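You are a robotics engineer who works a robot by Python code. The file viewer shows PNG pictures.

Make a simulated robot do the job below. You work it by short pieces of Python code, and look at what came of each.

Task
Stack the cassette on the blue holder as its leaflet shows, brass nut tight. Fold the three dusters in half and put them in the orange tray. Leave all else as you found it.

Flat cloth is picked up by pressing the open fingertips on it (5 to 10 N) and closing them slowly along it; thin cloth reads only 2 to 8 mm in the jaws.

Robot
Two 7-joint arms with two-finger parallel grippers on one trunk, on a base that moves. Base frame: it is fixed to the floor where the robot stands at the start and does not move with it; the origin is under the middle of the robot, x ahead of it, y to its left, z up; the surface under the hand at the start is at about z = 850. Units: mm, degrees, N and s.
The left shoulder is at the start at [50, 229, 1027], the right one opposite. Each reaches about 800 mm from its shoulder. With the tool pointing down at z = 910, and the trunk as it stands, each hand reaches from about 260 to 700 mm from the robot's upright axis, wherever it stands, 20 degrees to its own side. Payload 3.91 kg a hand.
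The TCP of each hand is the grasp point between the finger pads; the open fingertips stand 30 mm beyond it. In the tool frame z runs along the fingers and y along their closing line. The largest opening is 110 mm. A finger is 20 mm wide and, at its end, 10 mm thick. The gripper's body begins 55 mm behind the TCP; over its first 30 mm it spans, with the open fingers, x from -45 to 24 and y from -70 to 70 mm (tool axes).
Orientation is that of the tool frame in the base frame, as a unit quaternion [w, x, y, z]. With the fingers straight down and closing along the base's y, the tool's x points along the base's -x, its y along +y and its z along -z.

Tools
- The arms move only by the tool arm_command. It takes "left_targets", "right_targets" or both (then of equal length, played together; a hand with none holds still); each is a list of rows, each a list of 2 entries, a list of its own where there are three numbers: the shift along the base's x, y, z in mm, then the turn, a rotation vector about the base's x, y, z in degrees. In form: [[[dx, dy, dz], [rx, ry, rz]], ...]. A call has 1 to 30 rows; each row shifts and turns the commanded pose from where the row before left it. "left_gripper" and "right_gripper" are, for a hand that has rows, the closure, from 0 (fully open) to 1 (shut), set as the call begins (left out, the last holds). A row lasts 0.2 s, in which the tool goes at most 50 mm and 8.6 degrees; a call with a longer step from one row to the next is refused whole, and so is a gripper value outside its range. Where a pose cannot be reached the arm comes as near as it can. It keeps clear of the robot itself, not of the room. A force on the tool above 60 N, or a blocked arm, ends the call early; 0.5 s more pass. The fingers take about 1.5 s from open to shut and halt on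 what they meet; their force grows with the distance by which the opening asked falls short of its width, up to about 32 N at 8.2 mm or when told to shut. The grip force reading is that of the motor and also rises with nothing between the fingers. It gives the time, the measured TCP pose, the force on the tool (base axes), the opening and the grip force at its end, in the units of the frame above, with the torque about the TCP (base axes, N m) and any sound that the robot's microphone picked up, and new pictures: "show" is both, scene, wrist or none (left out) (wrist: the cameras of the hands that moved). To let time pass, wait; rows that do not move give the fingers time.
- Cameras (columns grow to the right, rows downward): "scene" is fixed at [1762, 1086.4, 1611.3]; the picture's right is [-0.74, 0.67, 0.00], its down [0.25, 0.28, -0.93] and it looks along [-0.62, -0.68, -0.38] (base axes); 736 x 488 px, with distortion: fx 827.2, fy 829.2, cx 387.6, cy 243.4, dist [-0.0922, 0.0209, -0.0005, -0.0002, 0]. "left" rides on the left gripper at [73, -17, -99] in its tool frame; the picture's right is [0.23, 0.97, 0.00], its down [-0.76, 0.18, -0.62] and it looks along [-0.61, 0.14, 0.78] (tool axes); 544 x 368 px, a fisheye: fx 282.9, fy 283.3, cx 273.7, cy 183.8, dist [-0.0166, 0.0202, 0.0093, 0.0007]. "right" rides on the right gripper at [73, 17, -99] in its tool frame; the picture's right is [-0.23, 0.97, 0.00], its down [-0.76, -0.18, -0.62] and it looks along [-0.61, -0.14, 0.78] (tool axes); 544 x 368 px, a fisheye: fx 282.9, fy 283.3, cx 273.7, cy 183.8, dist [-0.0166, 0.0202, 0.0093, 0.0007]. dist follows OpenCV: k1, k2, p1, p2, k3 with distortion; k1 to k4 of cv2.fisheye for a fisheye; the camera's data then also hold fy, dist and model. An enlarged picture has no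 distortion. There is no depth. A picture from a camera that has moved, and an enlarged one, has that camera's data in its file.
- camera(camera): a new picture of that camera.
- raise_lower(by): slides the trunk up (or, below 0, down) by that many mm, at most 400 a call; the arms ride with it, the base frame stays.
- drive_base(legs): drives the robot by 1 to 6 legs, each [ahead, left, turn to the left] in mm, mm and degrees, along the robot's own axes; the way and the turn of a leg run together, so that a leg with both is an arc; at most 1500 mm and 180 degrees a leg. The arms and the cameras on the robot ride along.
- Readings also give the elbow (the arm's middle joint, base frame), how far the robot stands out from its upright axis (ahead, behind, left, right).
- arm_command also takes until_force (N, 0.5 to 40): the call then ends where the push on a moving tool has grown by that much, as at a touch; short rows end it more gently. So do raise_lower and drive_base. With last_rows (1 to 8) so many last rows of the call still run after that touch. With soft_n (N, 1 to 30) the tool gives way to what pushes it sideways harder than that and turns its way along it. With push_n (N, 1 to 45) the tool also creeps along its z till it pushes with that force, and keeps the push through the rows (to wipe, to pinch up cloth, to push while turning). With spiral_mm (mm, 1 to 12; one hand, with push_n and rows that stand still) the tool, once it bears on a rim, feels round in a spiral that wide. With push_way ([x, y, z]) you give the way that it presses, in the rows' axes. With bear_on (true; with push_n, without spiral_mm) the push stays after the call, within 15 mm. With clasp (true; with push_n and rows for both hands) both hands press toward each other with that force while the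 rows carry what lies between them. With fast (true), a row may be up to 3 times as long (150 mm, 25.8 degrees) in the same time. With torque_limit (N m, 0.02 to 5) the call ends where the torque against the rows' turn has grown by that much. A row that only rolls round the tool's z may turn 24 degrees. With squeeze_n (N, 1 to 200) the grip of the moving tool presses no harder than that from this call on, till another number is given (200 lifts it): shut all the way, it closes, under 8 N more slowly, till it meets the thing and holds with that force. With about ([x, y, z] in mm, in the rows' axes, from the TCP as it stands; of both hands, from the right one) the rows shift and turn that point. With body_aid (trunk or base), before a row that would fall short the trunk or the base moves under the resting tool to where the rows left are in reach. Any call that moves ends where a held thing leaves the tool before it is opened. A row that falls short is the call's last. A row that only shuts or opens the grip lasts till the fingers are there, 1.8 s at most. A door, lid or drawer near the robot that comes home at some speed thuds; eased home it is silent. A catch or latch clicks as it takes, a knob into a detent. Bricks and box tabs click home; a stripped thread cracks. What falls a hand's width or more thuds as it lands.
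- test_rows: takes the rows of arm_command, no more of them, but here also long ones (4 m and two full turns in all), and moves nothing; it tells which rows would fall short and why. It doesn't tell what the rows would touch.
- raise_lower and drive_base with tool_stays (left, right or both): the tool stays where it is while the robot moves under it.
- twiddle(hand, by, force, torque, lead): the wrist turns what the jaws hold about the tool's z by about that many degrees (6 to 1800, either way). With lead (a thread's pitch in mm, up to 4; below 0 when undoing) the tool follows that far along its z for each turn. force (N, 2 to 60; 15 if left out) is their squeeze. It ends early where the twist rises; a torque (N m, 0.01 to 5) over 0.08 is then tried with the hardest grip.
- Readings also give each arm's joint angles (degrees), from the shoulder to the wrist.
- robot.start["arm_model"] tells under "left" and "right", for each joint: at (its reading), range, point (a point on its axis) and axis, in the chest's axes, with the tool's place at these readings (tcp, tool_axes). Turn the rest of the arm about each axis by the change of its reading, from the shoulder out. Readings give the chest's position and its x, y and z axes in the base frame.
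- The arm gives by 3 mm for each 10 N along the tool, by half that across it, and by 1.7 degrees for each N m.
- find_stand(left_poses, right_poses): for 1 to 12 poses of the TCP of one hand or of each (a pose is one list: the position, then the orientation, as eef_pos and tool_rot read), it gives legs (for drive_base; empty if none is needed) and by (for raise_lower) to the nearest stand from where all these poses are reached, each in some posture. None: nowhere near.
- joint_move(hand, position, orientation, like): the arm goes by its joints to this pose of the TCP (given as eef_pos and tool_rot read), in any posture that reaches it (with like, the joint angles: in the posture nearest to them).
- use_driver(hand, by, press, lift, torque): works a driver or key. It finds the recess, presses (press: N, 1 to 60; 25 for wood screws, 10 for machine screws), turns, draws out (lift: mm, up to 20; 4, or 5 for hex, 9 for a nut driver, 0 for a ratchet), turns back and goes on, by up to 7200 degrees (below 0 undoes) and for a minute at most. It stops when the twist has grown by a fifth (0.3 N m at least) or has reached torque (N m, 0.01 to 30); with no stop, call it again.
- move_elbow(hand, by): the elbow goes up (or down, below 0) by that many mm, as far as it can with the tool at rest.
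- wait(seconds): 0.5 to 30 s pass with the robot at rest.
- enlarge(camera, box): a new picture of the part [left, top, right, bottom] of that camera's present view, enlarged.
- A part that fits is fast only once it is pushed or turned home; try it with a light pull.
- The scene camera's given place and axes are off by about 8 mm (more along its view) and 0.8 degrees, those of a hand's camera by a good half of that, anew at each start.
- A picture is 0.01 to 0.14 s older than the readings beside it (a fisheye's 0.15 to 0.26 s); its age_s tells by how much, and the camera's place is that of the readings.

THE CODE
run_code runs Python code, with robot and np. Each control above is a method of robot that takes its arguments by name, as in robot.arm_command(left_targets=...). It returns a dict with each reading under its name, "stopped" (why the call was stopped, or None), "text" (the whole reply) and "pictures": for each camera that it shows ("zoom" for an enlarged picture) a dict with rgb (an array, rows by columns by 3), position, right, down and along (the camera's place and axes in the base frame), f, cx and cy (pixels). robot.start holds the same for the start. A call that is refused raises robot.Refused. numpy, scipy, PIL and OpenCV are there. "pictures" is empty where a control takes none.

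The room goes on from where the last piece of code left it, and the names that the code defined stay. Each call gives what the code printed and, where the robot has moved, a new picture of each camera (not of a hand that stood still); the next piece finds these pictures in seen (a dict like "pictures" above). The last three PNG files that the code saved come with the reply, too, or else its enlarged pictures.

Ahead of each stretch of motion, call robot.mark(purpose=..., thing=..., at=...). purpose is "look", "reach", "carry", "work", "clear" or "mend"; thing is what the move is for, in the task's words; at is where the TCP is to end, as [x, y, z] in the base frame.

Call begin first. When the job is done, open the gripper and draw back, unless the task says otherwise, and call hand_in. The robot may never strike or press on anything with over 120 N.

Request:
begin()

```text
The code runs in /workdir/runs/start0.
clock: 0.0
left_eef_pos: [416.3, 60.6, 1040.1]
left_tool_rot: [0.0, -0.003, 1.0, 0.001]
left_force: [0.0, 0.0, 0.0]
left_wrist_torque: [0.0, 0.0, 0.0]
left_width: 110.0
left_grip_force: 0.1
left_joint angles: [121.3, 23.3, -93.0, 92.3, -60.8, 98.2, -109.2]
left_elbow: [300.9, 333.0, 1177.9]
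right_eef_pos: [386.3, -281.7, 1104.7]
right_tool_rot: [0.002, -0.002, 1.0, 0.002]
right_force: [0.0, 0.0, 0.0]
right_wrist_torque: [0.0, 0.0, 0.0]
right_width: 110.0
right_grip_force: 0.1
right_joint angles: [-16.1, 136.6, 39.1, 97.4, -43.7, 96.0, -147.2]
right_elbow: [130.1, -433.0, 1248.0]
trunk travel left (down, up): [-247.0, 256.0]
robot x, y, heading: [0.0, 0.2, 0.1]
stands out: [460.0, 300.0, 390.0, 510.0]
chest position: [0.0, -0.0, 1027.2]
chest axes: [[1.0, 0.0, 0.0], [0.0, 1.0, 0.0], [0.0, 0.0, 1.0]]
at 0 s; pictures: scene, right, left
```

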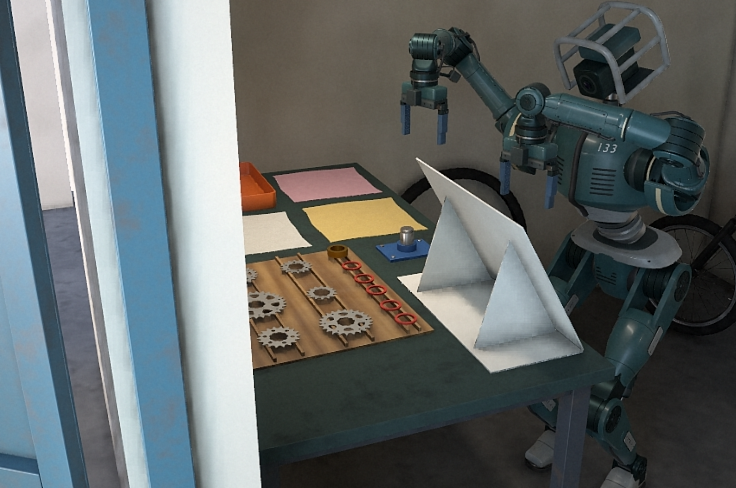

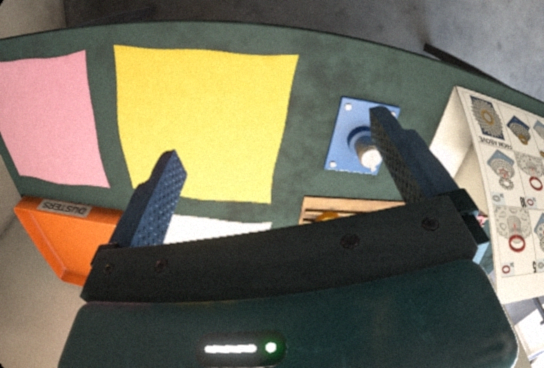

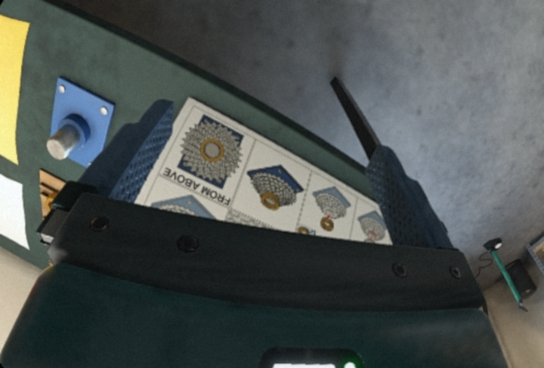

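```python
import numpy as np, cv2
from PIL import Image
print(robot.start.keys())
for k,v in robot.start['pictures'].items():
    print(k,{a:(b if a!='rgb' else b.shape) for a,b in v.items()})
print(robot.start['arm_model'])
r=robot.enlarge(camera='scene',box=[230,230,450,380])
Image.fromarray(r['pictures']['zoom']['rgb']).save('a.png')
print(r['text']); print({a:(b if a!='rgb' else b.shape) for a,b in r['pictures']['zoom'].items()})
r=robot.enlarge(camera='scene',box=[230,140,450,290])
Image.fromarray(r['pictures']['zoom']['rgb']).save('b.png')
r=robot.enlarge(camera='left',box=[130,80,400,260])
Image.fromarray(r['pictures']['zoom']['rgb']).save('c.png')
```

```text
dict_keys(['stopped', 'text', 'clock', 'left_eef_pos', 'left_tool_rot', 'left_force', 'left_wrist_torque', 'left_width', 'left_grip_force', 'left_joint angles', 'left_elbow', 'right_eef_pos', 'right_tool_rot', 'right_force', 'right_wrist_torque', 'right_width', 'right_grip_force', 'right_joint angles', 'right_elbow', 'trunk travel left (down, up)', 'robot x, y, heading', 'stands out', 'chest position', 'chest axes', 'pictures', 'arm_model'])
scene {'position': array([1762. , 1086.4, 1611.3]), 'right': array([-0.7399,  0.6727,  0.    ]), 'down': array([ 0.2547,  0.2801, -0.9256]), 'along': array([-0.6226, -0.6848, -0.3786]), 'f': 827.2, 'cx': 387.6, 'cy': 243.4, 'fy': 829.2, 'dist': array([-0.0922,  0.0209, -0.0005, -0.0002,  0.    ]), 'model': 'radial', 'age_s': 0.052, 'rgb': (488, 736, 3)}
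right {'position': array([ 312.8, -265.5, 1203. ]), 'right': array([0.2242, 0.9745, 0.0055]), 'down': array([ 0.7603, -0.1785,  0.6247]), 'along': array([ 0.6097, -0.1359, -0.7808]), 'f': 282.9, 'cx': 273.7, 'cy': 183.8, 'fy': 283.3, 'dist': array([-0.0166,  0.0202,  0.0093,  0.0007]), 'model': 'fisheye', 'age_s': 0.233, 'rgb': (368, 544, 3)}
left {'position': array([ 343.1,   42.6, 1139.3]), 'right': array([-0.2324,  0.9726,  0.0029]), 'down': array([0.7607, 0.18  , 0.6237]), 'along': array([ 0.6061,  0.1472, -0.7816]), 'f': 282.9, 'cx': 273.7, 'cy': 183.8, 'fy': 283.3, 'dist': array([-0.0166,  0.0202,  0.0093,  0.0007]), 'model': 'fisheye', 'age_s': 0.24, 'rgb': (368, 544, 3)}
{'left': {'at': [121.3, 23.26, -92.99, 92.35, -60.8, 98.18, -109.2], 'range': [[-66.0, 170.0], [-23.0, 147.0], [-147.0, 147.0], [2.0, 144.0], [-164.0, 164.0], [-115.0, 115.0], [-172.0, 172.0]], 'point': [[50.0, 164.6, 0.0], [50.0, 229.0, 0.0], [123.0, 265.7, 44.4], [300.6, 333.1, 151.2], [348.5, 250.7, 174.3], [416.1, 60.4, 203.0], [416.1, 60.5, 148.0]], 'axis': [[0.0, -1.0, 0.0], [-0.5195, 0.0, 0.8545], [-0.785, -0.3949, -0.4773], [0.5012, 0.048, -0.864], [-0.3317, 0.9329, -0.1406], [0.9422, 0.3351, 0.0005], [0.0, -0.0017, 1.0]], 'slides': [False, False, False, False, False, False, False], 'tcp': [416.1, 60.7, 13.0], 'tool_axes': [[-1.0, -0.0066, 0.0], [-0.0066, 1.0, 0.0017], [0.0, 0.0017, -1.0]]}, 'right': {'at': [-16.09, 136.61, 39.05, 97.39, -43.65, 95.99, -147.17], 'range': [[-66.0, 170.0], [-23.0, 147.0], [-147.0, 147.0], [2.0, 144.0], [-164.0, 164.0], [-115.0, 115.0], [-172.0, 172.0]], 'point': [[50.0, -164.6, 0.0], [50.0, -229.0, 0.0], [68.7, -292.9, 64.9], [129.8, -432.8, 220.5], [216.0, -393.2, 245.3], [385.9, -282.5, 267.6], [386.1, -282.3, 212.6]], 'axis': [[0.0, -1.0, 0.0], [-0.9608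, 0.0, 0.2772], [0.2014, -0.687, 0.6982], [-0.4575, 0.5643, 0.6872], [0.833, 0.5424, 0.1092], [-0.5458, 0.8379, 0.0014], [0.0032, 0.0038, -1.0]], 'slides': [False, False, False, False, False, False, False], 'tcp': [386.5, -281.8, 77.6], 'tool_axes': [[-1.0, -0.0042, -0.0032], [-0.0043, 1.0, 0.0038], [0.0032, 0.0038, -1.0]]}}
3.23 times; it has an f, cx and cy of its own
{'position': array([1762. , 1086.4, 1611.3]), 'right': array([-0.7399,  0.6727,  0.    ]), 'down': array([ 0.2547,  0.2801, -0.9256]), 'along': array([-0.6226, -0.6848, -0.3786]), 'f': 2674.3, 'cx': 522.9, 'cy': 43.1, 'age_s': 0.052, 'rgb': (486, 736, 3)}
at 0 s; pictures: a.png, b.png, c.png
```

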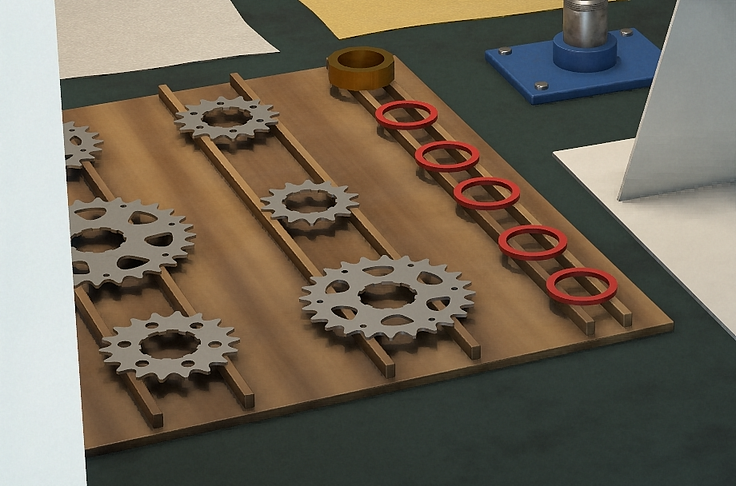

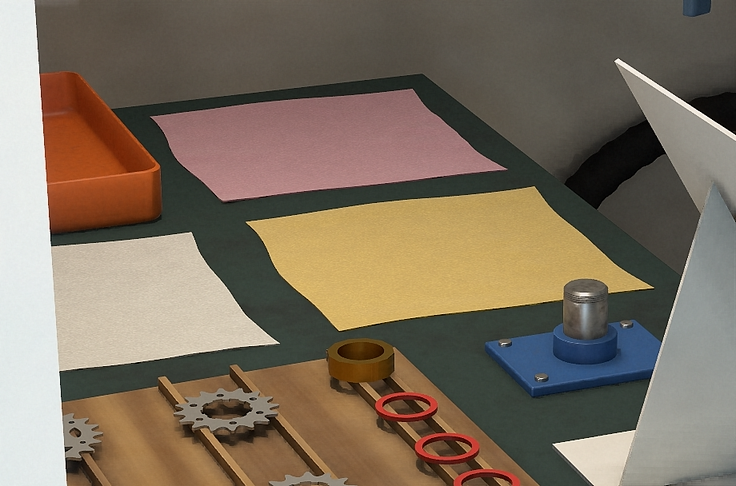

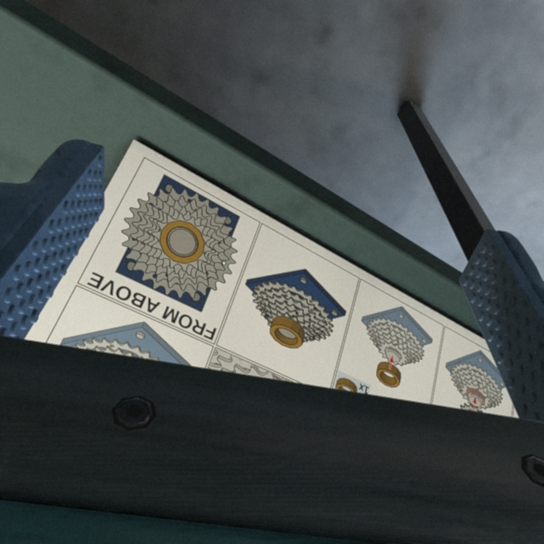

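```python
from scipy.spatial.transform import Rotation as Rot
def rays(p,uv):
    uv=np.atleast_2d(np.array(uv,float))
    K=np.array([[p['f'],0,p['cx']],[0,p.get('fy',p['f']),p['cy']],[0,0,1]])
    m=p.get('model')
    if m=='fisheye':
        n=cv2.fisheye.undistortPoints(uv.reshape(-1,1,2),K,np.array(p['dist'],float)).reshape(-1,2)
    elif m=='radial':
        n=cv2.undistortPoints(uv.reshape(-1,1,2),K,np.array(p['dist'],float)).reshape(-1,2)
    else:
        n=(uv-[p['cx'],p['cy']])/[p['f'],p.get('fy',p['f'])]
    d=n[:,:1]*p['right']+n[:,1:]*p['down']+p['along']
    return d/np.linalg.norm(d,axis=1,keepdims=True)
def onz(p,uv,z=850):
    d=rays(p,uv); t=(z-p['position'][2])/d[:,2]
    return p['position']+d*t[:,None]
def proj(p,X):
    X=np.atleast_2d(np.array(X,float))-p['position']
    c=np.stack([X@p['right'],X@p['down'],X@p['along']],1)
    f=p['f'];fy=p.get('fy',f);m=p.get('model')
    if m=='fisheye':
        r=np.hypot(c[:,0],c[:,1]);th=np.arctan2(r,c[:,2]);k=p['dist']
        td=th*(1+k[0]*th**2+k[1]*th**4+k[2]*th**6+k[3]*th**8)
        n=c[:,:2]*(td/np.maximum(r,1e-9))[:,None]
    else:
        n=c[:,:2]/c[:,2:]
        if m=='radial':
            k=p['dist'];r2=(n**2).sum(1);x,y=n[:,0],n[:,1]
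            g=1+k[0]*r2+k[1]*r2**2+k[4]*r2**3
            n=np.stack([x*g+2*k[2]*x*y+k[3]*(r2+2*x*x),y*g+k[2]*(r2+2*y*y)+2*k[3]*x*y],1)
    return n*[f,fy]+[p['cx'],p['cy']]
def tri(obs):
    A=np.zeros((3,3));b=np.zeros(3)
    for p,uv in obs:
        d=rays(p,uv)[0];M=np.eye(3)-np.outer(d,d);A+=M;b+=M@p['position']
    X=np.linalg.solve(A,b)
    res=[np.linalg.norm(np.cross(X-p['position'],rays(p,uv)[0])) for p,uv in obs]
    return X,res
def zoom(cam,box,name=None,rot=False):
    p=robot.enlarge(camera=cam,box=box)['pictures']['zoom']
    if name:
        im=p['rgb'][::-1,::-1] if rot else p['rgb']
        Image.fromarray(np.ascontiguousarray(im)).save(name)
    return p
np.set_printoptions(precision=1,suppress=True,linewidth=160)
P0=robot.start['pictures']; S=P0['scene']
for n,uv in dict(tablecornerR=(357,163),tablecornerL=(615,365),standA=(398,277),standB=(491,372),standC=(583,349),holder=(406,247),nut=(338,254),boardA=(434,330),boardB=(348,247),
   y1=(303,209),y2=(391,198),y3=(427,228),y4=(331,241),p1=(275,175),p2=(354,168),p3=(382,192),p4=(296,202),w1=(286,211),w2=(312,245),tray=(276,205),big1=(345,323),small=(322,294),s3=(296,268),s4=(279,338),s5=(258,305),sp1=(351,266),sp5=(405,321)).items():
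    print(n,onz(S,uv)[0])
z1=zoom('right',[440,70,544,320],'a.png',True)
z2=zoom('right',[310,85,420,190],'b.png',True)
z3=zoom('left',[30,65,130,175],'c.png',True)
```

```text
tablecornerR [ 127.7 -856.2  850. ]
tablecornerL [595.3 412.2 850. ]
standA [ 624.8 -130.2  850. ]
standB [777.8 275.5 850. ]
standC [589.5 338.1 850. ]
holder [ 492.7 -244.   850. ]
nut [ 640.9 -320.6  850. ]
boardA [741.1  97.2 850. ]
boardB [ 595.9 -337.8  850. ]
y1 [ 514.5 -626.4  850. ]
y2 [ 277.1 -532.7  850. ]
y3 [ 366.3 -299.6  850. ]
y4 [ 602.2 -395.3  850. ]
p1 [ 394.3 -929.   850. ]
p2 [ 169.7 -821.3  850. ]
p3 [ 260.8 -588.6  850. ]
p4 [ 494.5 -685.2  850. ]
w1 [ 557.8 -644.6  850. ]
w2 [ 652.4 -406.2  850. ]
tray [ 549.9 -702.4  850. ]
big1 [850.2 -41.2 850. ]
small [ 802.7 -175.2  850. ]
s3 [ 762.8 -321.6  850. ]
s4 [982.6 -78.4 850. ]
s5 [ 933.  -222.7  850. ]
sp1 [ 663.1 -246.3  850. ]
sp5 [756.9  32.1 850. ]
at 0 s; pictures: a.png, b.png, c.png
```

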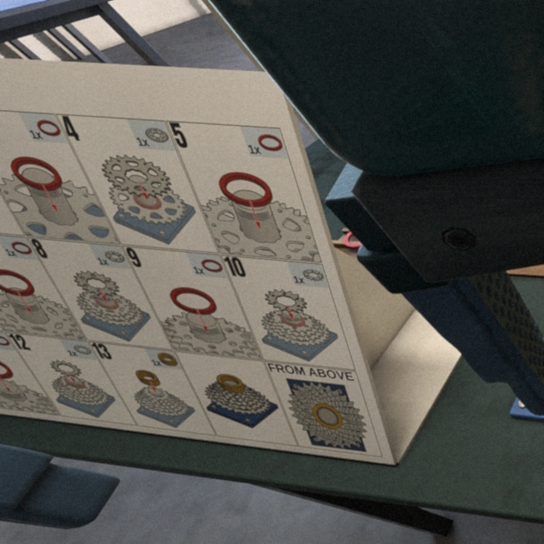

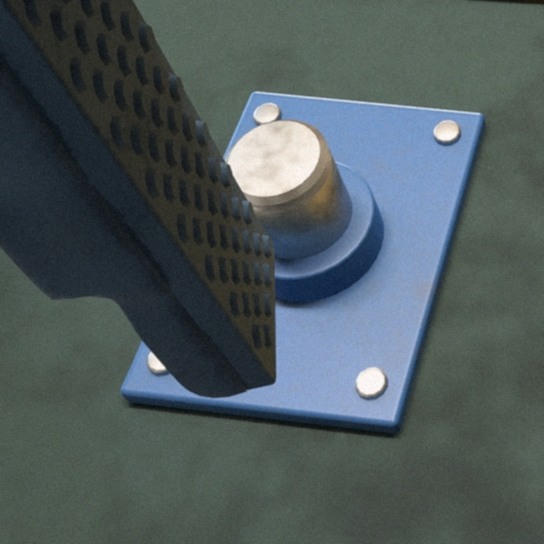

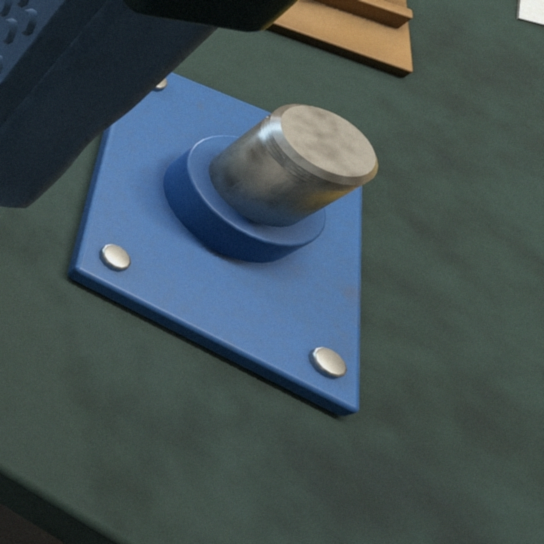

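```python
z1=zoom('right',[474,190,544,290],'a.png',True)
z2=zoom('right',[464,130,544,215],'b.png',True)
z3=zoom('right',[454,85,544,170],'c.png',True)
```

```text
at 0 s; pictures: a.png, b.png, c.png
```

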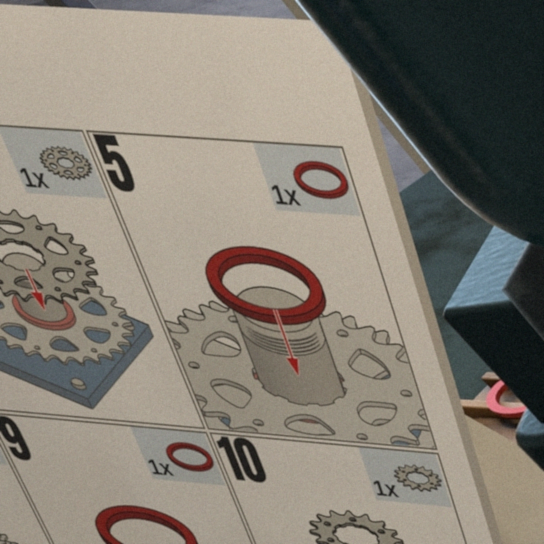

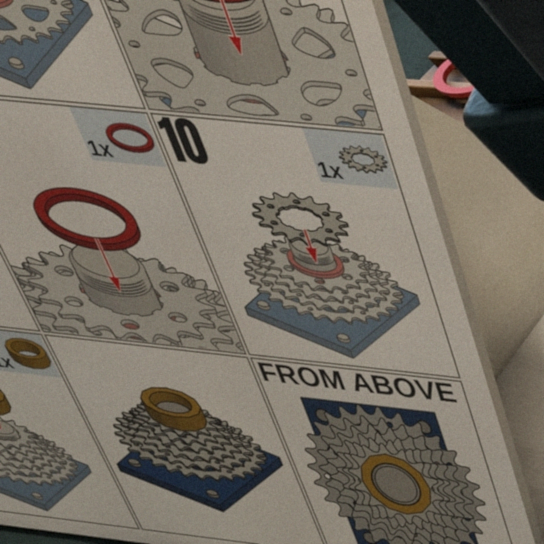

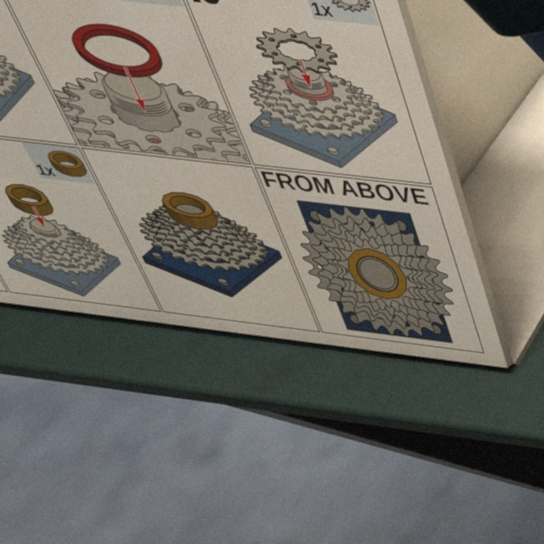

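```python
zs1=zoom('scene',[240,280,340,360],'a.png')
zs2=zoom('scene',[265,235,375,310],'b.png')
zs3=zoom('scene',[365,215,445,270],'c.png')
```

```text
at 0 s; pictures: a.png, b.png, c.png
```

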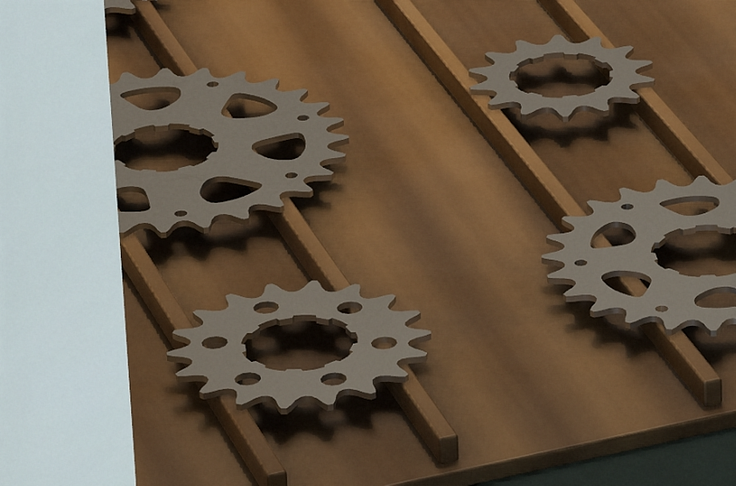

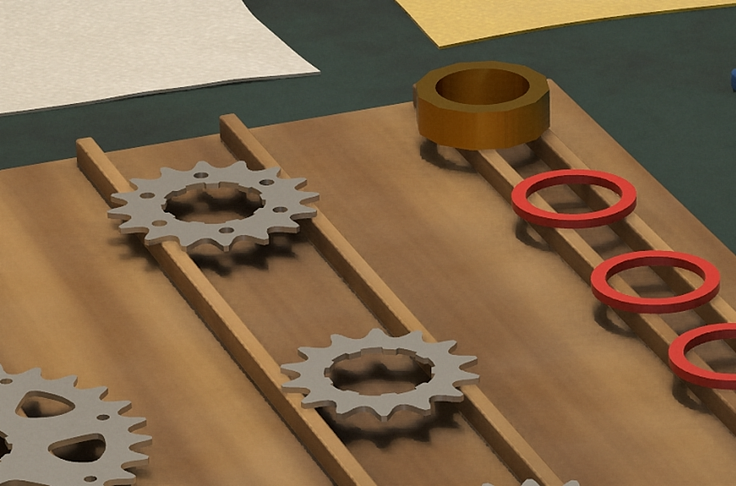

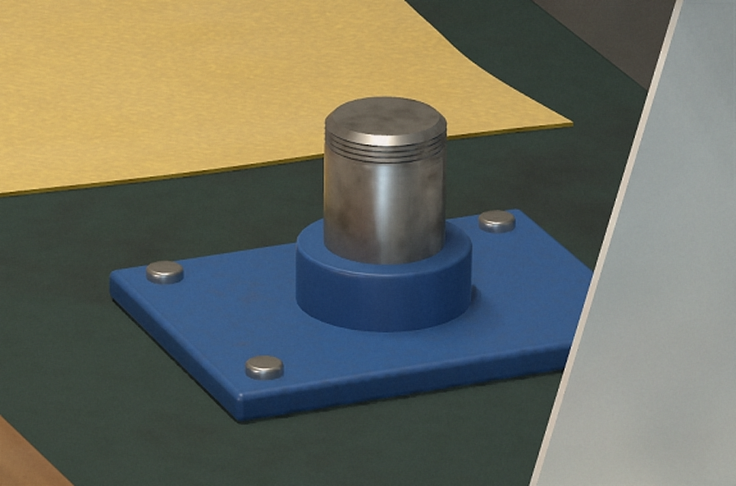

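```python
zr=zoom('right',[310,85,420,190]); zl=zoom('left',[30,65,130,175])
print(zr['rgb'].shape,zl['rgb'].shape)
def fl(p,uv): h,w=p['rgb'].shape[:2]; return (w-1-uv[0],h-1-uv[1])
for n,o in dict(
 nearright=[(zr,fl(zr,(371,382))),(zl,fl(zl,(328,362))),(zs3,(496,219))],
 nearright2=[(zr,fl(zr,(371,382))),(zl,fl(zl,(328,362)))],
 farleft=[(zr,fl(zr,(267,113))),(zs3,(264,365))],
 farright=[(zr,fl(zr,(446,131))),(zs3,(165,270))],
 top=[(zr,fl(zr,(275,160))),(zl,fl(zl,(327,141))),(zs3,(385,117))],
 top2=[(zr,fl(zr,(275,160))),(zl,fl(zl,(327,141)))]).items():
    X,res=tri(o); print(n,X,np.array(res))
a=zoom('scene',[380,140,640,400],'a.png')
b=zoom('scene',[230,330,660,488],'b.png')
c=zoom('right',[0,150,200,330],'c.png',True)
```

```text
(544, 544, 3) (544, 544, 3)
nearright [ 476.6 -200.8  866.5] [ 3.7 11.6 13.8]
nearright2 [ 478.9 -197.5  852.4] [0.3 0.3]
farleft [ 586.  -176.2  871.2] [8.3 8.3]
farright [ 564.1 -237.9  871.7] [9. 9.]
top [ 532.6 -185.9  913.6] [ 4.9 11.  14.4]
top2 [ 535.7 -181.9  901.7] [0.1 0.1]
at 0 s; pictures: a.png, b.png, c.png
```

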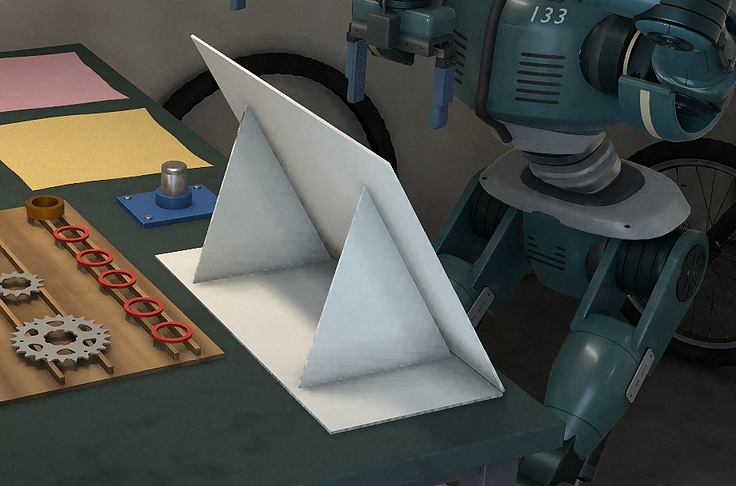

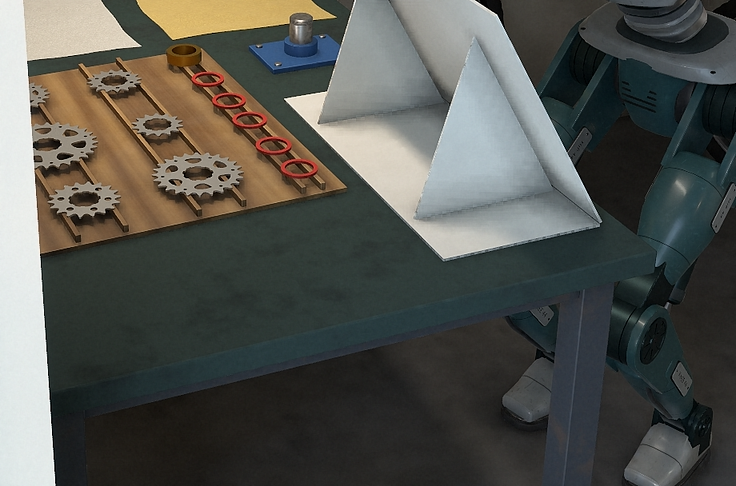

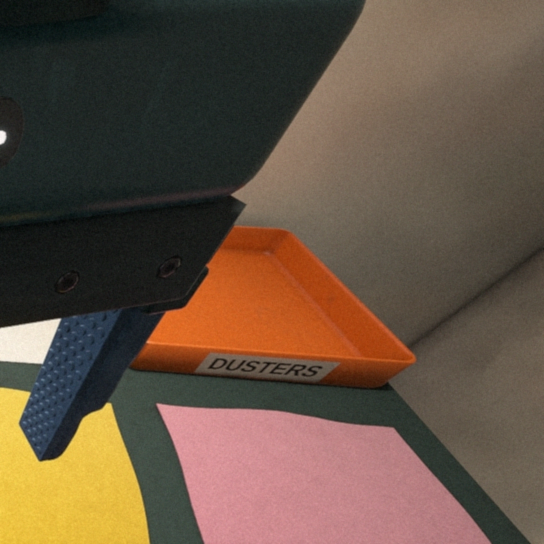

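```python
za=zoom('scene',[390,90,570,215],'a.png')
zb=zoom('right',[60,20,330,240],'b.png')
zc=zoom('scene',[230,150,440,260],'c.png')
for h in ('left','right'):
    p=np.array(robot.start[h+'_eef_pos']);q=robot.start[h+'_tool_rot']
    R=Rot.from_quat([q[1],q[2],q[3],q[0]]).as_matrix()
    print(h,proj(za,[p+R@[0,s*60,30] for s in (-1,1)]))
```

```text
left [[476.6 436.5]
 [649.3 490.5]]
right [[ 97.5 198.3]
 [233.9 235.6]]
at 0 s; pictures: a.png, b.png, c.png
```

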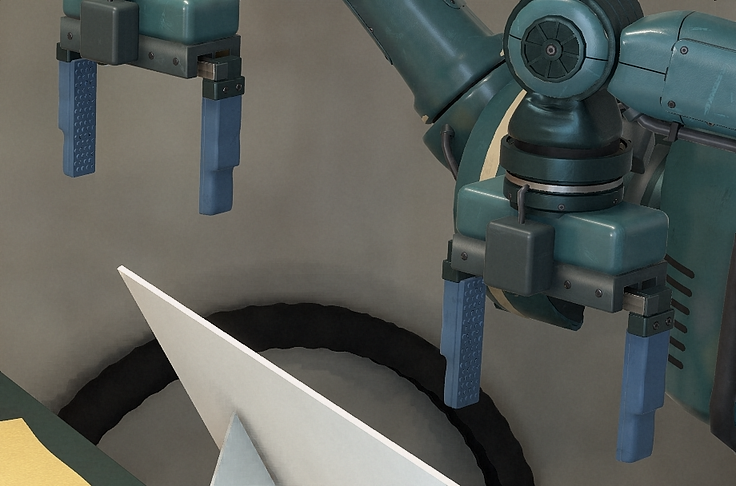

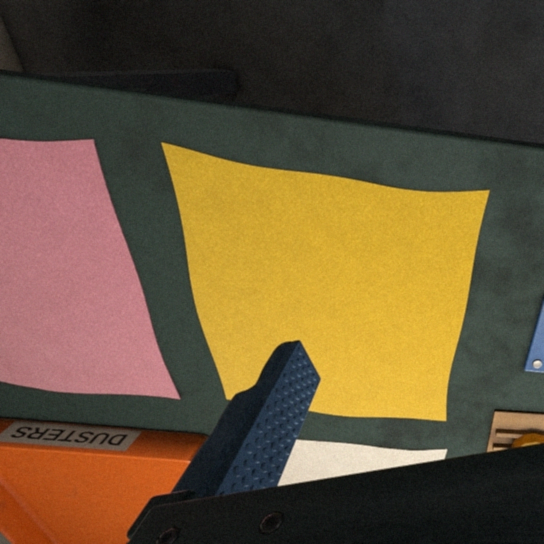

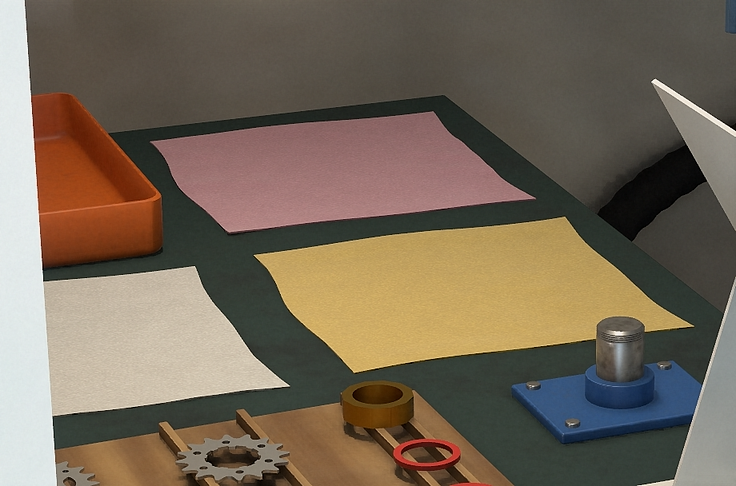

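```python
from scipy.optimize import least_squares
zlf=zoom('right',[440,70,544,320]); zlc=zoom('left',[130,80,400,260]); zst=zoom('scene',[380,140,640,400]); ztb=zoom('scene',[230,330,660,488]); ztr=zoom('right',[0,150,200,330])
def corr(p,x):
    q=dict(p);R=Rot.from_rotvec(np.radians(x[3:6])).as_matrix()
    q['position']=p['position']+x[:3]
    for k in('right','down','along'):q[k]=R@p[k]
    return q
pts={
 'yNL':[('r',zb,(489,190)),('s',zc,(694,326))],
 'yNR':[('r',zb,(162,142)),('s',zc,(565,217))],
 'yFL':[('r',zb,(446,420)),('s',zc,(354,373))],
 'pNL':[('r',zb,(94,139)),('s',zc,(536,198))],
 'pFL':[('r',zb,(180,399)),('s',zc,(229,233))],
 'wNL':[('r',zb,(447,450)),('s',zc,(290,386))],
 'pFR':[('r',ztr,fl(ztr,(393,427))),('s',zc,(151,142))],
 'sNR':[('r',zr,fl(zr,(371,382))),('l',zl,fl(zl,(328,362))),('s',zs3,(496,217))],
 'sFL':[('r',zr,fl(zr,(267,113))),('s',zs3,(264,363))],
 'sFR':[('r',zr,fl(zr,(446,131))),('s',zs3,(165,268))],
 'top':[('r',zr,fl(zr,(275,160))),('l',zl,fl(zl,(327,141))),('s',zs3,(385,116))],
 'leafTR':[('r',zlf,fl(zlf,(272,72))),('s',za,(119,267))],
 'leafBR':[('r',zlf,fl(zlf,(397,463))),('l',zlc,(135,139))],
}
tips=[]
for h,uvs in (('right',[(79,175),(216,213)]),('left',[(461,406),(635,460)])):
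    p=np.array(robot.start[h+'_eef_pos']);q=robot.start[h+'_tool_rot']
    R=Rot.from_quat([q[1],q[2],q[3],q[0]]).as_matrix()
    for s,uv in zip((-1,1),uvs): tips.append((h,p+R@[0,s*60,30],uv))
names=list(pts)
X0=np.array([tri([(p,uv) for c,p,uv in pts[n]])[0] for n in names])
def res(x):
    C={'s':x[0:6],'r':x[6:12],'l':x[12:18]};zt=x[18];X=x[19:].reshape(-1,3);o=[]
    o+=list(C['s']/[6,6,6,.6,.6,.6])+list(C['r']/[3.5,3.5,3.5,.4,.4,.4])+list(C['l']/[3.5,3.5,3.5,.4,.4,.4])+[(zt-850)/10]
    for n,Xn in zip(names,X):
        for c,p,uv in pts[n]: o+=list((proj(corr(p,C[c]),Xn)[0]-uv)/1.5)
        if n[0] in 'ypw': o.append((Xn[2]-zt-1.5)/0.7)
    o.append((X[7,2]-X[8,2])/.3);o.append((X[7,2]-X[9,2])/.3)
    for h,T,uv in tips: o+=list((proj(corr(za,C['s']),T)[0]-uv)/6)
    return np.array(o)
s=least_squares(res,np.r_[np.zeros(18),850,X0.ravel()])
print(s.cost,np.round(s.x[:19],2)); CS=s.x[:6]
for n,X in zip(names,s.x[19:].reshape(-1,3)): print(n,X)
print(res(s.x)[19:])
```

```text
6.076488368791617 [ -1.1   1.9  -4.5   0.5  -0.1  -0.2  -0.5  -0.    4.7   0.1   0.1  -0.3   0.8  -2.9   1.6  -0.2  -0.1  -0.2 849.1]
yNL [ 395.9 -250.2  850.5]
yNR [ 307.2 -481.9  850.6]
yFL [ 630.4 -342.7  850.5]
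pNL [ 294.1 -529.8  850.6]
pFL [ 527.8 -624.   850.8]
wNL [ 677.9 -352.8  850.7]
pFR [ 439.1 -852.9  850.5]
sNR [ 477.1 -198.1  859.7]
sFL [ 590.6 -167.1  859.8]
sFR [ 567.2 -230.7  859.7]
top [ 533.5 -183.   908. ]
leafTR [ 613.8  -74.6 1114.8]
leafBR [470.2 -26.  853.3]
[ 0.2 -0.1 -0.2 -0.2 -0.1  0.2 -0.2 -0.2 -0.2 -0.  -0.2  0.6  0.3 -0.  -0.2 -0.   0.   0.   0.   0.  -0.3 -0.1 -0.   0.6  0.3 -0.1 -0.2 -0.   0.2  0.2 -0.1
  0.5  0.2 -0.1 -0.2  0.3  0.  -0.1  0.1 -0.1 -0.4 -0.  -0.3 -0.1  0.2  0.  -0.1 -0.1  0.1 -0.   0.2  0.  -0.2  0.  -0.  -0.4  0.6  0.6  0.3 -0.1 -0.4 -0.1
  0.3 -0.3 -0.1  0.4 -1.1  0.2 -1.1 -0.3  0.3 -0.6  0.3]
at 0 s; pictures: 024_zoom.png, 025_zoom.png, 026_zoom.png
```

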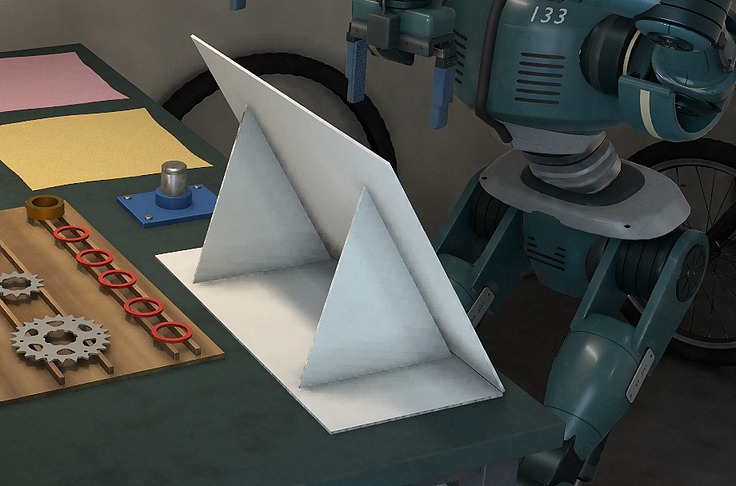

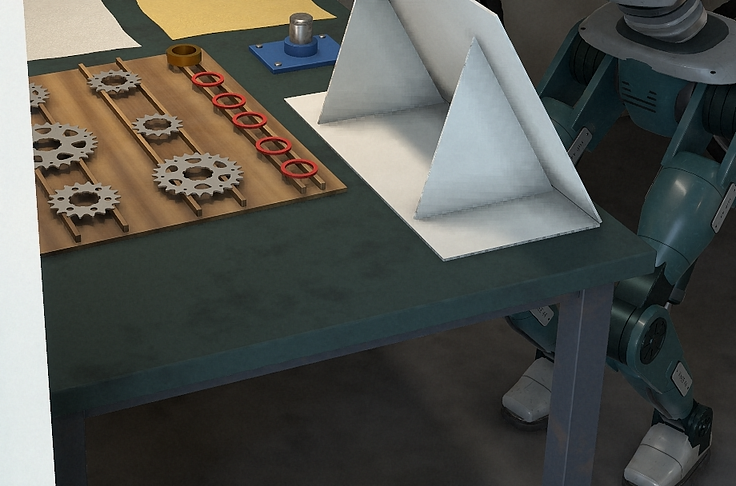

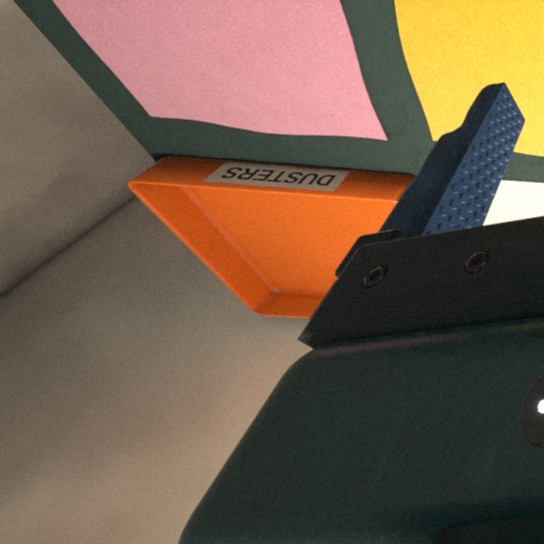

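```python
CAL={'scene':s.x[:6].copy(),'right0':s.x[6:12].copy(),'left0':s.x[12:18].copy()}
def SC(p): return corr(p,CAL['scene'])
A=onz(SC(zc),(444,96),849)[0];B=onz(SC(zst),(565,422),849)[0];C_=onz(SC(ztb),(52,393),849)[0]
print(A,B,C_)
d=(B-A)[:2];ang=np.degrees(np.arctan2(d[0],d[1]));print('ang',ang, np.degrees(np.arctan2(*(C_-B)[[1,0]])))
TH=-20.5
def uv2(P):
    P=np.atleast_2d(P);c,s_=np.cos(np.radians(TH)),np.sin(np.radians(TH))
    o=P.copy().astype(float);o[:,0]=c*P[:,0]+s_*P[:,1];o[:,1]=-s_*P[:,0]+c*P[:,1];return o.squeeze()
def xy2(P):
    P=np.atleast_2d(P);c,s_=np.cos(np.radians(TH)),np.sin(np.radians(TH))
    o=P.copy().astype(float);o[:,0]=c*P[:,0]-s_*P[:,1];o[:,1]=s_*P[:,0]+c*P[:,1];return o.squeeze()
print('table',uv2(np.array([A,B,C_])))
for n,X in zip(names,s.x[19:].reshape(-1,3)): print(n,uv2(X))
zbd=zoom('scene',[230,230,450,380],'a.png')
for n,uv,z in [('bigNear',(388,293),868),('small',(310,200),868),('s3',(227,116),868),('s4',(170,344),868),('bigFar',(92,240),868),('sp1',(406,112),868),('sp2',(447,154),868),('sp3',(487,191),868),('sp4',(532,240),868),('sp5',(581,284),868),('nut',(361,57),882),
  ('boardNL',(674,331),849),('railend',(392,378),855)]:
    print(n,uv2(onz(SC(zbd),uv,z)))
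for n,uv,z in [('stA',(156,255),852),('stB',(331,431),852),('stC',(503,396),852),('leafTL',(391,162),1115)]:
    print(n,uv2(onz(SC(zst),uv,z)))
print('tray',uv2(onz(SC(zc),(162,250),849)))
R0=corr(ztr,CAL['right0'])
print('tray bottom NR',uv2(onz(R0,(157,157),849)))
for z in (885,895):
  print('tray rim',z,uv2(onz(R0,[(130,186),(256,315)],z)),uv2(onz(SC(zc),[(161,195),(68,93)],z)))
zz=zoom('scene',[395,305,445,345],'b.png')
zz2=zoom('scene',[228,250,290,330],'c.png')
```

```text
[ 166.8 -792.3  849. ] [611.4 435.9 849. ] [1215.7  215.4  849. ]
ang 19.902499284531036 -20.044316445602323
table [[ 433.7 -683.7  849. ]
 [ 420.1  622.4  849. ]
 [1063.3  627.5  849. ]]
yNL [458.5 -95.7 850.5]
yNR [ 456.5 -343.8  850.6]
yFL [ 710.5 -100.2  850.5]
pNL [ 461.  -393.3  850.6]
pFL [ 712.9 -399.7  850.8]
wNL [758.5 -93.  850.7]
pFR [ 710.  -645.1  850.5]
sNR [516.3 -18.5 859.7]
sFL [611.8  50.3 859.8]
sFR [612.1 -17.4 859.7]
top [563.8  15.4 908. ]
leafTR [ 601.1  145.1 1114.8]
leafBR [449.5 140.3 853.3]
bigNear [819.1 319.1 868. ]
small [823.7 184.1 868. ]
s3 [836.4  41.  868. ]
s4 [953.7 331.9 868. ]
bigFar [964.1 188.7 868. ]
sp1 [722.1  78.6 868. ]
sp2 [719.7 151.5 868. ]
sp3 [715.4 212.5 868. ]
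sp4 [714.7 286.4 868. ]
sp5 [709.4 350.1 868. ]
nut [730.1   8.7 882. ]
boardNL [667.4 390.9 849. ]
railend [842.5 392.4 855. ]
stA [639.7 141.5 852. ]
stB [636.8 559.7 852. ]
stC [450. 564. 852.]
leafTL [ 592.8  559.  1115. ]
tray [ 769.  -387.9  849. ]
tray bottom NR [ 774.3 -676.4  849. ]
tray rim 885 [[ 786.5 -679.9  885. ]
 [1078.3 -677.9  885. ]] [[ 762.1 -410.5  885. ]
 [ 767.4 -695.9  885. ]]
tray rim 895 [[ 774.  -663.1  895. ]
 [1056.9 -661.2  895. ]] [[ 769.1 -382.2  895. ]
 [ 774.3 -663.6  895. ]]
at 0 s; pictures: a.png, b.png, c.png
```

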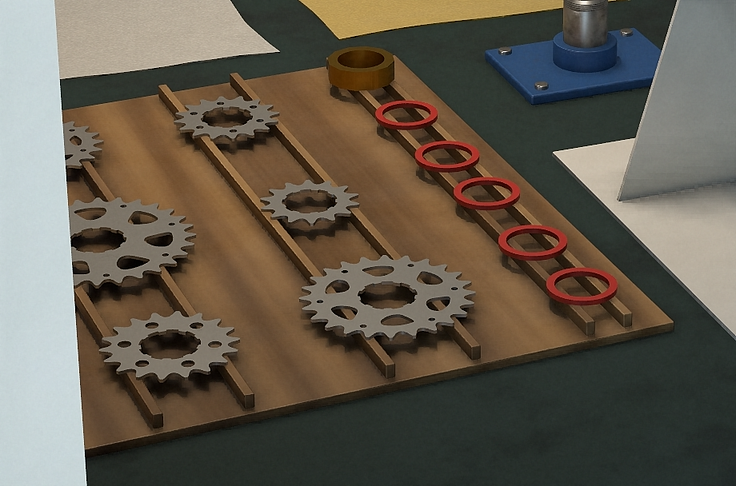

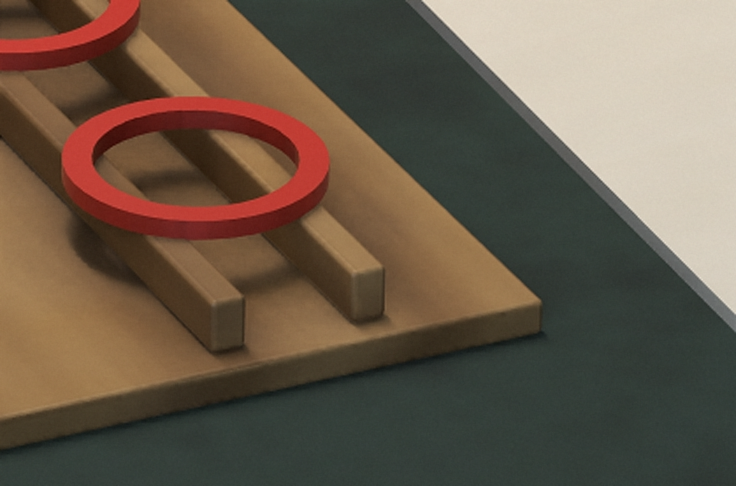

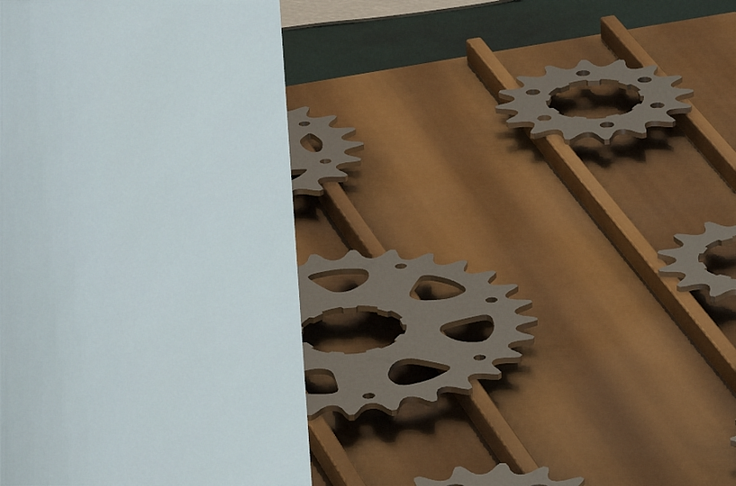

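```python
TH=-20.0
def topview(p,u0,u1,v0,v1,z,sc=2.0,grid=None):
    # up = +u, left = +v
    H=int((u1-u0)*sc);W=int((v1-v0)*sc)
    uu,vv=np.meshgrid(u1-(np.arange(H)+.5)/sc,v1-(np.arange(W)+.5)/sc,indexing='ij')
    X=xy2(np.stack([uu.ravel(),vv.ravel(),np.full(uu.size,z)],1))
    q=proj(p,X).astype(np.float32).reshape(H,W,2)
    bad=((X-p['position'])@p['along']<0).reshape(H,W); q[bad]=-10
    im=cv2.remap(p['rgb'],q[...,0],q[...,1],cv2.INTER_CUBIC)
    if grid:
        for u in range(int(np.ceil(u0/grid)*grid),int(u1)+1,grid):
            y=int((u1-u)*sc);cv2.line(im,(0,y),(8,y),(0,255,255),1);cv2.putText(im,str(u),(10,y+4),0,.35,(0,255,255),1)
        for v in range(int(np.ceil(v0/grid)*grid),int(v1)+1,grid):
            x=int((v1-v)*sc);cv2.line(im,(x,0),(x,8),(0,255,255),1);cv2.putText(im,str(v),(x-10,20),0,.35,(0,255,255),1)
    return im
def save(im,n): Image.fromarray(np.ascontiguousarray(im)).save(n)
# heights from the rail end
def hgt(p,bot,top,zb):
    Bp=onz(p,bot,zb)[0];d=rays(p,top)[0];t=np.dot(Bp[:2]-p['position'][:2],d[:2])/np.dot(d[:2],d[:2]);return (p['position']+t*d)[2]-zb
print('board',hgt(SC(zz),(541,331),(541,302),849),'rail',hgt(SC(zz),(219,352),(219,304),855),'spacer',hgt(SC(zz),(196,239),(196,221),865))
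print('nut h',hgt(SC(zs2),(483,150),(483,111),865))
print('boss h',hgt(SC(zs3),(384,331),(384,278),857),'post h',hgt(SC(zs3),(384,265),(384,135),873),'plate',hgt(SC(zs3),(240,421),(240,397),849))
for n,p,a,b,z in [('post',zs3,(324,220),(445,220),885),('boss',zs3,(296,248),(472,248),873),('spO',zz,(62,160),(330,160),868),('spI',zz,(92,160),(300,160),868),('nutO',zs2,(416,87),(551,87),880),('nutI',zs2,(435,87),(530,87),880)]:
    Q=onz(SC(p),[a,b],z);print(n,np.linalg.norm(Q[0]-Q[1]))
save(topview(SC(zbd),660,1040,-40,410,868,2.2,20),'a.png')
```

```text
board 5.120701029678457 rail 8.379759751062807 spacer 3.1570204345167667
nut h 14.61113444664079
boss h 14.899558936383073 post h 36.239991722744094 plate 6.673630871638807
post 31.29853954770653
boss 45.85723855989218
spO 42.12983800004712
spI 32.69778447245897
nutO 46.780364897003885
nutI 32.91936468030295
at 0 s; pictures: a.png
```

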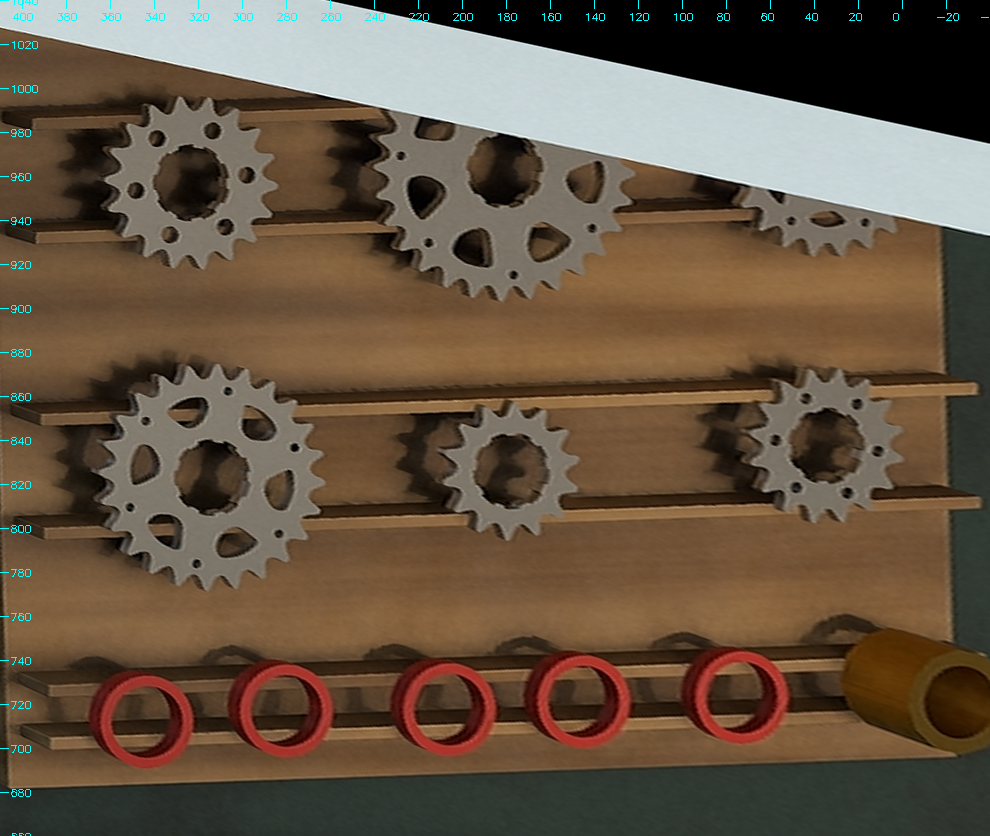

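```python
zrb=zoom('scene',[500,170,736,488],'a.png')
zrc=zoom('scene',[480,0,736,250],'b.png')
zrm=zoom('left',[420,150,544,368],'c.png',True)
def qdown(yaw):
    R=Rot.from_euler('z',yaw,degrees=True)*Rot.from_quat([0,1,0,0]);q=R.as_quat();return [q[3],q[0],q[1],q[2]]
for n,P in dict(far28=(964,188,893),far18=(954,332,893),far21=(968,41,893),n24=(819,319,893),sp5=(709,350,893)).items():
    pose=list(xy2(np.array(P,float)))+qdown(-20)
    hp=list(xy2(np.array([564,15,900.])))+qdown(-20)
    print(n,robot.find_stand(right_poses=[pose,hp])['text'],'|',robot.find_stand(left_poses=[pose,hp])['text'])
```

```text
far28 legs: [[300.0, 225.0, 0.0], [0.0, 0.0, 30.0]]
by: 0.0 | legs: [[225.0, 0.0, 0.0], [0.0, 0.0, -60.0]]
by: 0.0
far18 legs: [[300.0, 225.0, 0.0], [0.0, 0.0, 60.0]]
by: 0.0 | legs: [[225.0, 0.0, 0.0], [0.0, 0.0, -60.0]]
by: 0.0
far21 legs: [[150.0, -150.0, 0.0], [0.0, 0.0, 60.0]]
by: -100.0 | legs: [[225.0, 75.0, 0.0], [0.0, 0.0, -90.0]]
by: 0.0
n24 legs: [[300.0, 225.0, 0.0], [0.0, 0.0, 15.0]]
by: 0.0 | legs: [[300.0, 75.0, 0.0], [0.0, 0.0, -30.0]]
by: 0.0
sp5 legs: [[300.0, 225.0, 0.0]]
by: 0.0 | legs: [[225.0, 0.0, 0.0], [0.0, 0.0, -15.0]]
by: 0.0
at 0 s; pictures: scene, a.png, b.png, c.png
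```

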